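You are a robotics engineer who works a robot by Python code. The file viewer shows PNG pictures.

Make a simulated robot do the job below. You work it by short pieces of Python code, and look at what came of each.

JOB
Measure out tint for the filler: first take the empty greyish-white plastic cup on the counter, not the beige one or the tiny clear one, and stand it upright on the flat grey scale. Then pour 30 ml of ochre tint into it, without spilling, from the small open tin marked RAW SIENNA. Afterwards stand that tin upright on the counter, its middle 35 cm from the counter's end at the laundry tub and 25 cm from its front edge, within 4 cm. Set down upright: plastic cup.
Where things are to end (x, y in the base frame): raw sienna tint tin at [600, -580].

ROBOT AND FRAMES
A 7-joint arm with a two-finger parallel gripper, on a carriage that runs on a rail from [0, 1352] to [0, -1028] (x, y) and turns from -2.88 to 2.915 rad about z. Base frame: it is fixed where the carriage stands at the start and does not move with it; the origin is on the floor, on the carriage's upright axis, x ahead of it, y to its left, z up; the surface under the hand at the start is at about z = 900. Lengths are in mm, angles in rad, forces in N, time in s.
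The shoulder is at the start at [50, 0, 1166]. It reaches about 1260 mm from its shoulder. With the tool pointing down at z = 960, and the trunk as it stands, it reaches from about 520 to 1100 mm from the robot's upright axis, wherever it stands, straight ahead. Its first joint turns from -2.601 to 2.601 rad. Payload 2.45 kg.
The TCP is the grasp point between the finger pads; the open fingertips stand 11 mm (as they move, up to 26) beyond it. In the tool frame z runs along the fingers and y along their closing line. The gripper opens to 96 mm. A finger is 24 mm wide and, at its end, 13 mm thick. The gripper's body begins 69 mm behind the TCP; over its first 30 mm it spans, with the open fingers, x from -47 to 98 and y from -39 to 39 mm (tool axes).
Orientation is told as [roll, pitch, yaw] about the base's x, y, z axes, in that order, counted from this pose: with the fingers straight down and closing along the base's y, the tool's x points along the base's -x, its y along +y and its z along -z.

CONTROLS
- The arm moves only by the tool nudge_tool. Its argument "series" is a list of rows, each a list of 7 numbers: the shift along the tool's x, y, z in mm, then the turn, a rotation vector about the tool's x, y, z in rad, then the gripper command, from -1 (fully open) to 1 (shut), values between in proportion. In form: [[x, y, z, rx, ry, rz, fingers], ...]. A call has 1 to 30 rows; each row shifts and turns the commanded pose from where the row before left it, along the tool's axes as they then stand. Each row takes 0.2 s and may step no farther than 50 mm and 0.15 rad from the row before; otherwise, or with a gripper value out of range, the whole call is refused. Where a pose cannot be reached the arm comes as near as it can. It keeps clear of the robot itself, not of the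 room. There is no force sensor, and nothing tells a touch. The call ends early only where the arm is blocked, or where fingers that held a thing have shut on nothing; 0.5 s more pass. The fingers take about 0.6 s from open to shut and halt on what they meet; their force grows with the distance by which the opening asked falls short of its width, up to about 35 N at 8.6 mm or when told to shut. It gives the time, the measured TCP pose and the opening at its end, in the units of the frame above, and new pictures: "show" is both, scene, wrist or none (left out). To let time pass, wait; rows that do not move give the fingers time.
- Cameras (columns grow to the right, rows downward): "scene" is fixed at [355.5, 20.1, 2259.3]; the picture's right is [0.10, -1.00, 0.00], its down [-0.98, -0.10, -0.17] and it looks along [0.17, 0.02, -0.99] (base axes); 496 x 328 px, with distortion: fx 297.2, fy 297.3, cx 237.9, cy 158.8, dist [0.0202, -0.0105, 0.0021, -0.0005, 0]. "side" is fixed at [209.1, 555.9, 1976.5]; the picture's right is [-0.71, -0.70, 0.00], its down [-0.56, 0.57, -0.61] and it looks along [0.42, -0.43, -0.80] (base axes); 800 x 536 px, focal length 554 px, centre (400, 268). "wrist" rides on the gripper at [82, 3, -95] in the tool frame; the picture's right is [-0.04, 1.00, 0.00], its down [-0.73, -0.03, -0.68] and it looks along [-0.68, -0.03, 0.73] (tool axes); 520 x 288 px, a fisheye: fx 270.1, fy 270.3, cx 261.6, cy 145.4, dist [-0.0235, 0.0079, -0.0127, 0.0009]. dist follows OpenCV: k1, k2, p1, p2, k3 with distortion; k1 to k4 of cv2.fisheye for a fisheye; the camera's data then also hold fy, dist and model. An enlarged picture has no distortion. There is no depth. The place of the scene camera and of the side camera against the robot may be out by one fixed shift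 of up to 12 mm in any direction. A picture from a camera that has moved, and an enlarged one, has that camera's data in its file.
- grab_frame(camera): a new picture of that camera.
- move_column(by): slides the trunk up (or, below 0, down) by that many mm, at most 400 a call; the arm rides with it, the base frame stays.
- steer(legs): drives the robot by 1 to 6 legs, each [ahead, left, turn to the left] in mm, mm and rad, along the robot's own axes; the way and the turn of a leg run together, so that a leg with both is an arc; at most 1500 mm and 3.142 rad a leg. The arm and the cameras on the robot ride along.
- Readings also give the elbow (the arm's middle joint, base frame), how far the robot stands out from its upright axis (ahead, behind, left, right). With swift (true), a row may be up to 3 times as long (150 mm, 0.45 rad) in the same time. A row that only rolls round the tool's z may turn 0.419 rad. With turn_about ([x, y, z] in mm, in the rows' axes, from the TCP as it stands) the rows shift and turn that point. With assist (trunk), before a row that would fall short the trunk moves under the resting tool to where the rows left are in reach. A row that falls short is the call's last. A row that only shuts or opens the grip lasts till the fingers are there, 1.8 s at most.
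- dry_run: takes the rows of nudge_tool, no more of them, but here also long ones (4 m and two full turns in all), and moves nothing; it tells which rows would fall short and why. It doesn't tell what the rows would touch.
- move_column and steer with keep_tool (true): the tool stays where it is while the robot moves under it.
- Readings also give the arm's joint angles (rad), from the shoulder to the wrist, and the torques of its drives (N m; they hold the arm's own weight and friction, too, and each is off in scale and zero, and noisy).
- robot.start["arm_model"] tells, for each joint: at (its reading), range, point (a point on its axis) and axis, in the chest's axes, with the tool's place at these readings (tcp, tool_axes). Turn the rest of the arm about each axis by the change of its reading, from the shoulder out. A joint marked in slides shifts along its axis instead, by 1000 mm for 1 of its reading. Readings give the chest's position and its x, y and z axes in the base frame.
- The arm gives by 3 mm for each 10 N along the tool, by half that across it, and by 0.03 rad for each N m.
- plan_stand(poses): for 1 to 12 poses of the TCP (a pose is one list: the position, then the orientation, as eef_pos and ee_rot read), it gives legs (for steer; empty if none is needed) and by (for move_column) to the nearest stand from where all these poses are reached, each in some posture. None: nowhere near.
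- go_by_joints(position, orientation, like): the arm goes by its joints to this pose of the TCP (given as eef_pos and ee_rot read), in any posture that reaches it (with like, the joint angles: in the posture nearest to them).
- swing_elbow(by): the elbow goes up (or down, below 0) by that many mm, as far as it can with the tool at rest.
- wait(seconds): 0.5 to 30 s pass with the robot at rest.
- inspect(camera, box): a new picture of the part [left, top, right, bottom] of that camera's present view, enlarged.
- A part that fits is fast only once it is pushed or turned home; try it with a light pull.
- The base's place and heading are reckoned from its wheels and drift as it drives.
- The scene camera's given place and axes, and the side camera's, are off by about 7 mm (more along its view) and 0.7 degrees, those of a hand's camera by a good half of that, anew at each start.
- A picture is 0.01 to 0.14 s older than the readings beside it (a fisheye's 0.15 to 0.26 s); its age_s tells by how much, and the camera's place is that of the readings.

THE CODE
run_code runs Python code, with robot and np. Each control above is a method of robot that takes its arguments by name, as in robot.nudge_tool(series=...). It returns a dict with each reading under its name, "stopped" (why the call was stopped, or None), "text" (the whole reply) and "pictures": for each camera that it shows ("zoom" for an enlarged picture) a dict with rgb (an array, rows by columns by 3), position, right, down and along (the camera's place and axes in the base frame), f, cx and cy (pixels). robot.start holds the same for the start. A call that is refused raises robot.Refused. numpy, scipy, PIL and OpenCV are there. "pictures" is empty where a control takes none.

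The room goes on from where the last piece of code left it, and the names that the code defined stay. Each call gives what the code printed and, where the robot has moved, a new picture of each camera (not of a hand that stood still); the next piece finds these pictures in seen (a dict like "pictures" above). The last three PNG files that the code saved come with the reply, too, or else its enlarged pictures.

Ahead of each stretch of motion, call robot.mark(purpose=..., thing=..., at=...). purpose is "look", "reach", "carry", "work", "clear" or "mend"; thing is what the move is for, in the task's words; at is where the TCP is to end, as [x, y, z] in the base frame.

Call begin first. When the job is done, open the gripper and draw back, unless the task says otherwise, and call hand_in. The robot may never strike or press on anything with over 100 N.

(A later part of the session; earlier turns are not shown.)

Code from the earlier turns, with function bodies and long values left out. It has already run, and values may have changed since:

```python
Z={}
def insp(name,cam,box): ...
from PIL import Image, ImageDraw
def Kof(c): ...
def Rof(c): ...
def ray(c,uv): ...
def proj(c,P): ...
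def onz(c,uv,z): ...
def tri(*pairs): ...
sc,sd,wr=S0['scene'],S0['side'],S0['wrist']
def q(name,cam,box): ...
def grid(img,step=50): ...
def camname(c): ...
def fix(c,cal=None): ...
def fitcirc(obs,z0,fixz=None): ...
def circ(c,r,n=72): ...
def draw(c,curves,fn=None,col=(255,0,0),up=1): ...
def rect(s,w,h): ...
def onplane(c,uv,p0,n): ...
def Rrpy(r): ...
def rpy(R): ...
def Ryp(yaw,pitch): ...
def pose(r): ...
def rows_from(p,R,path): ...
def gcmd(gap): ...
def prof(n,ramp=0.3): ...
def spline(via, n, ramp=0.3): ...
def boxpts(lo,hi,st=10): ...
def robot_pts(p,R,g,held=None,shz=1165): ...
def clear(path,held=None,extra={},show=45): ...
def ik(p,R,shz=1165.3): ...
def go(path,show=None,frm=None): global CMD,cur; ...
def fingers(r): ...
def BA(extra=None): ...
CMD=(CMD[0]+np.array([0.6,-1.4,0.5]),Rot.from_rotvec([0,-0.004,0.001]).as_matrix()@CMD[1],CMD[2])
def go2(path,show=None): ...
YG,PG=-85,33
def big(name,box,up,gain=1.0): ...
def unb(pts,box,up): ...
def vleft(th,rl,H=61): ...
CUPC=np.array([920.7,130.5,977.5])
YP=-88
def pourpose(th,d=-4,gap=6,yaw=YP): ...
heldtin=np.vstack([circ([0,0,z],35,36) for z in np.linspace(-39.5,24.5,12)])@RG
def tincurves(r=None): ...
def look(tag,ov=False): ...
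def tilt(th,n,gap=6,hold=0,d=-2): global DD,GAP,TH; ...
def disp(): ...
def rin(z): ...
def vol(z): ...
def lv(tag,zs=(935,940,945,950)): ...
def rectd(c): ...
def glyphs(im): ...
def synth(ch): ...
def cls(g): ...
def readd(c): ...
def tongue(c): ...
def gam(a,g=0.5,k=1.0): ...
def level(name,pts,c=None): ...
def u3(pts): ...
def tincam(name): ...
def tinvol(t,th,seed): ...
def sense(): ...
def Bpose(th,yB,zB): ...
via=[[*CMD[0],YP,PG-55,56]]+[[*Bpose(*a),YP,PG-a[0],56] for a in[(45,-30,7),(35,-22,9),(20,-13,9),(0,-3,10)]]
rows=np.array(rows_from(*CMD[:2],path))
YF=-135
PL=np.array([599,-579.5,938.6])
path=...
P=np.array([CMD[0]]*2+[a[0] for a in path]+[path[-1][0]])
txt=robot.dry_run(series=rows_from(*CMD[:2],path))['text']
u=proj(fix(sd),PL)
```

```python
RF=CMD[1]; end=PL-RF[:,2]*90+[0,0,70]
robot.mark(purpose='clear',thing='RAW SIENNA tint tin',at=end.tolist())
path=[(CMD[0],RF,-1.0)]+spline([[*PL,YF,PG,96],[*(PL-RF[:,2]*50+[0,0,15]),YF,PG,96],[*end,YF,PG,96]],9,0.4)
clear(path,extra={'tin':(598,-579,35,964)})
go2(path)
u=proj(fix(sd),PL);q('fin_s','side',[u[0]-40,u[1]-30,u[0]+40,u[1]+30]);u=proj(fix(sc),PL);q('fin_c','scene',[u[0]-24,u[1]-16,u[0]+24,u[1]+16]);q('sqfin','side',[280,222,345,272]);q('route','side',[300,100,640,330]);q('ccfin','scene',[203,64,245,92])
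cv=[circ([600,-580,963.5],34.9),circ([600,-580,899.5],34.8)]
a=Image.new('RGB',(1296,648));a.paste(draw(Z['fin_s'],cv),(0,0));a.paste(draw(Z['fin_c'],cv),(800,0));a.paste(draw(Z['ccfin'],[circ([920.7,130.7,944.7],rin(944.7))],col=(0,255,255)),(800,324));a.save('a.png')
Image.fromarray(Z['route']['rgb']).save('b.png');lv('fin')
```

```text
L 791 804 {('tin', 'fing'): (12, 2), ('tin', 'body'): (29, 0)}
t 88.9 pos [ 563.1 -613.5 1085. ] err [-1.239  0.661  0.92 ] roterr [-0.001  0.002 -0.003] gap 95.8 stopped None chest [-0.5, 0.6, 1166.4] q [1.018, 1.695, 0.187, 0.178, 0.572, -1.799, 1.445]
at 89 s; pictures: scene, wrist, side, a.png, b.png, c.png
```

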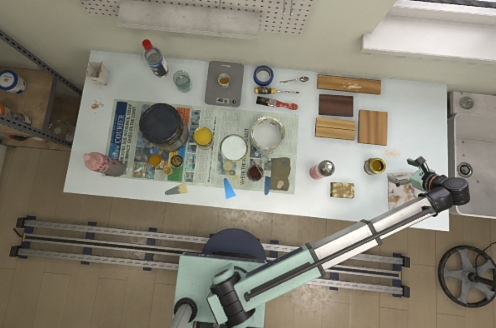

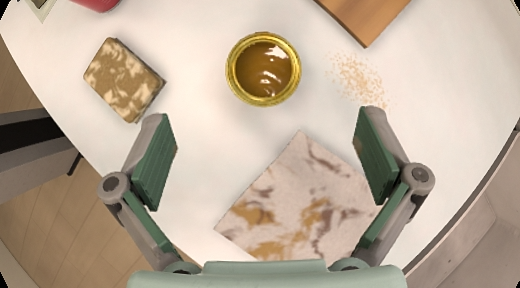

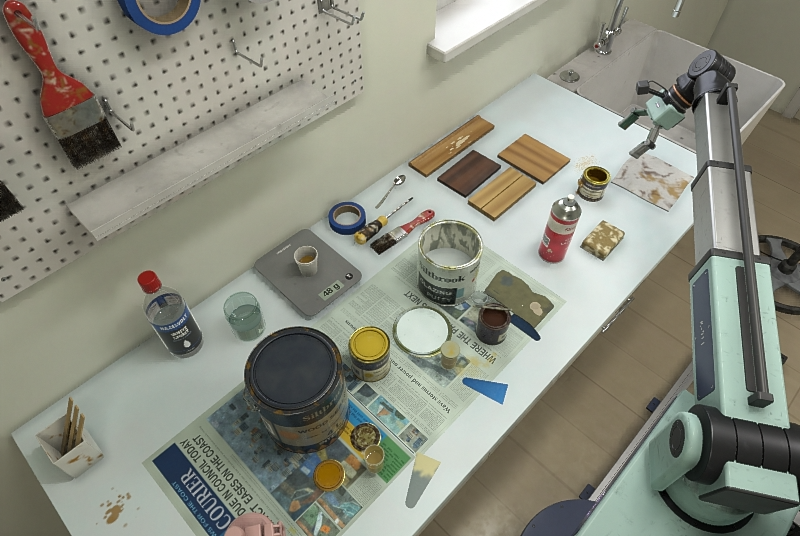

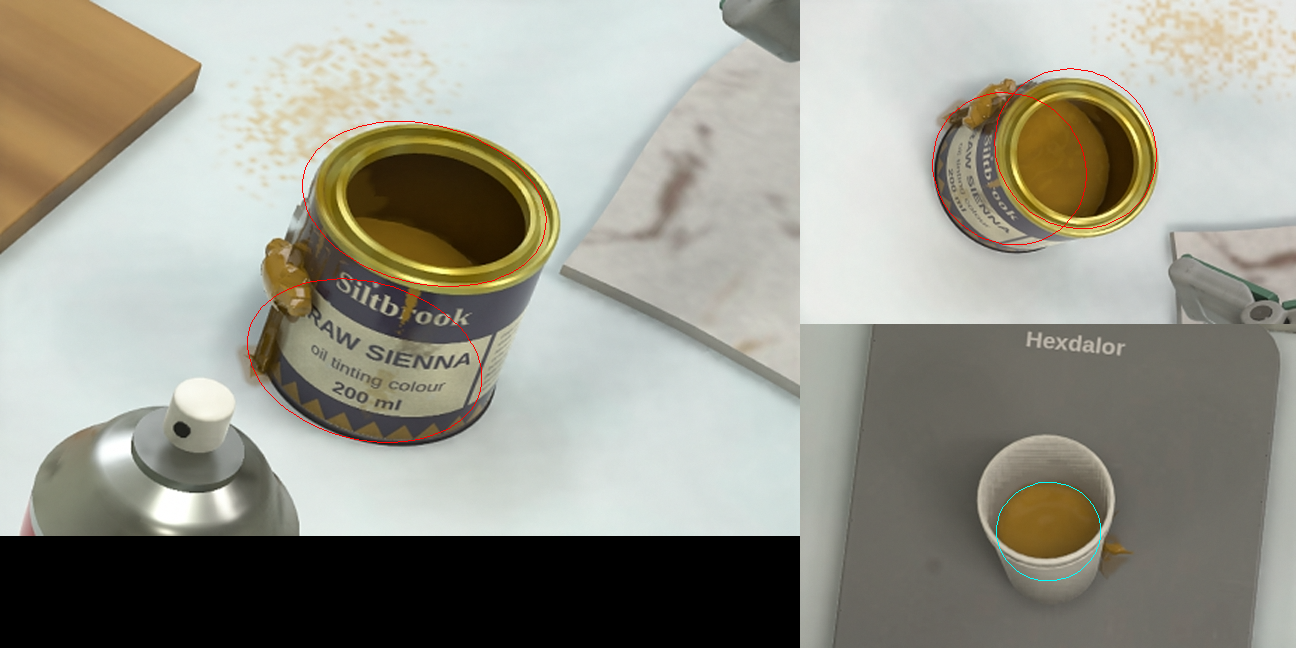

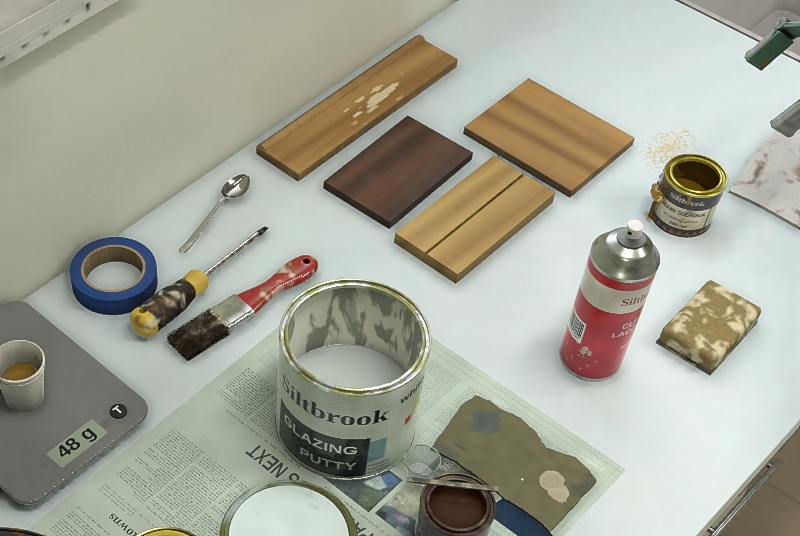

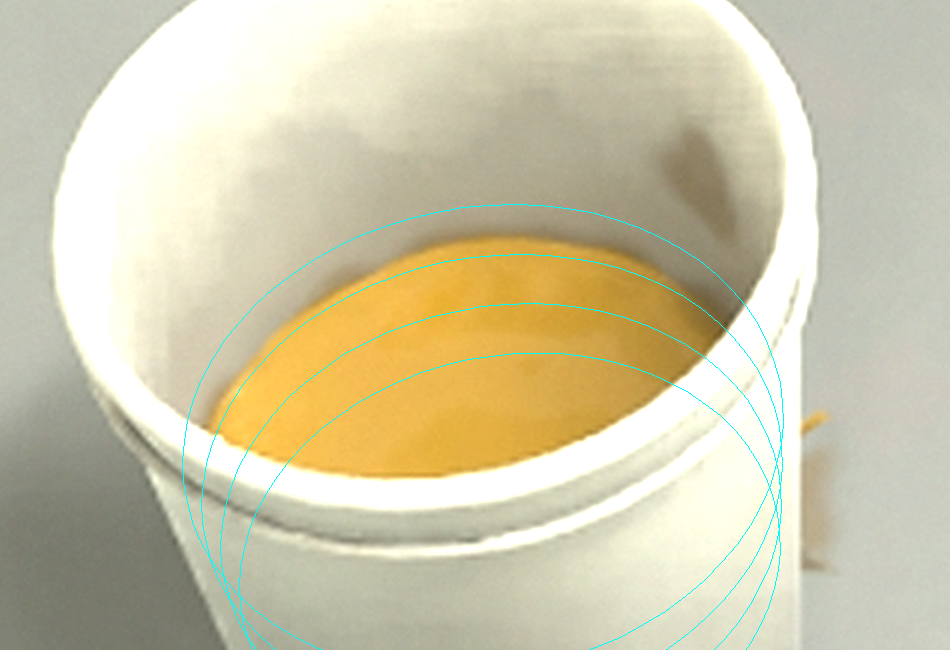

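Request:
hand_in()

```text
Handed in.
```

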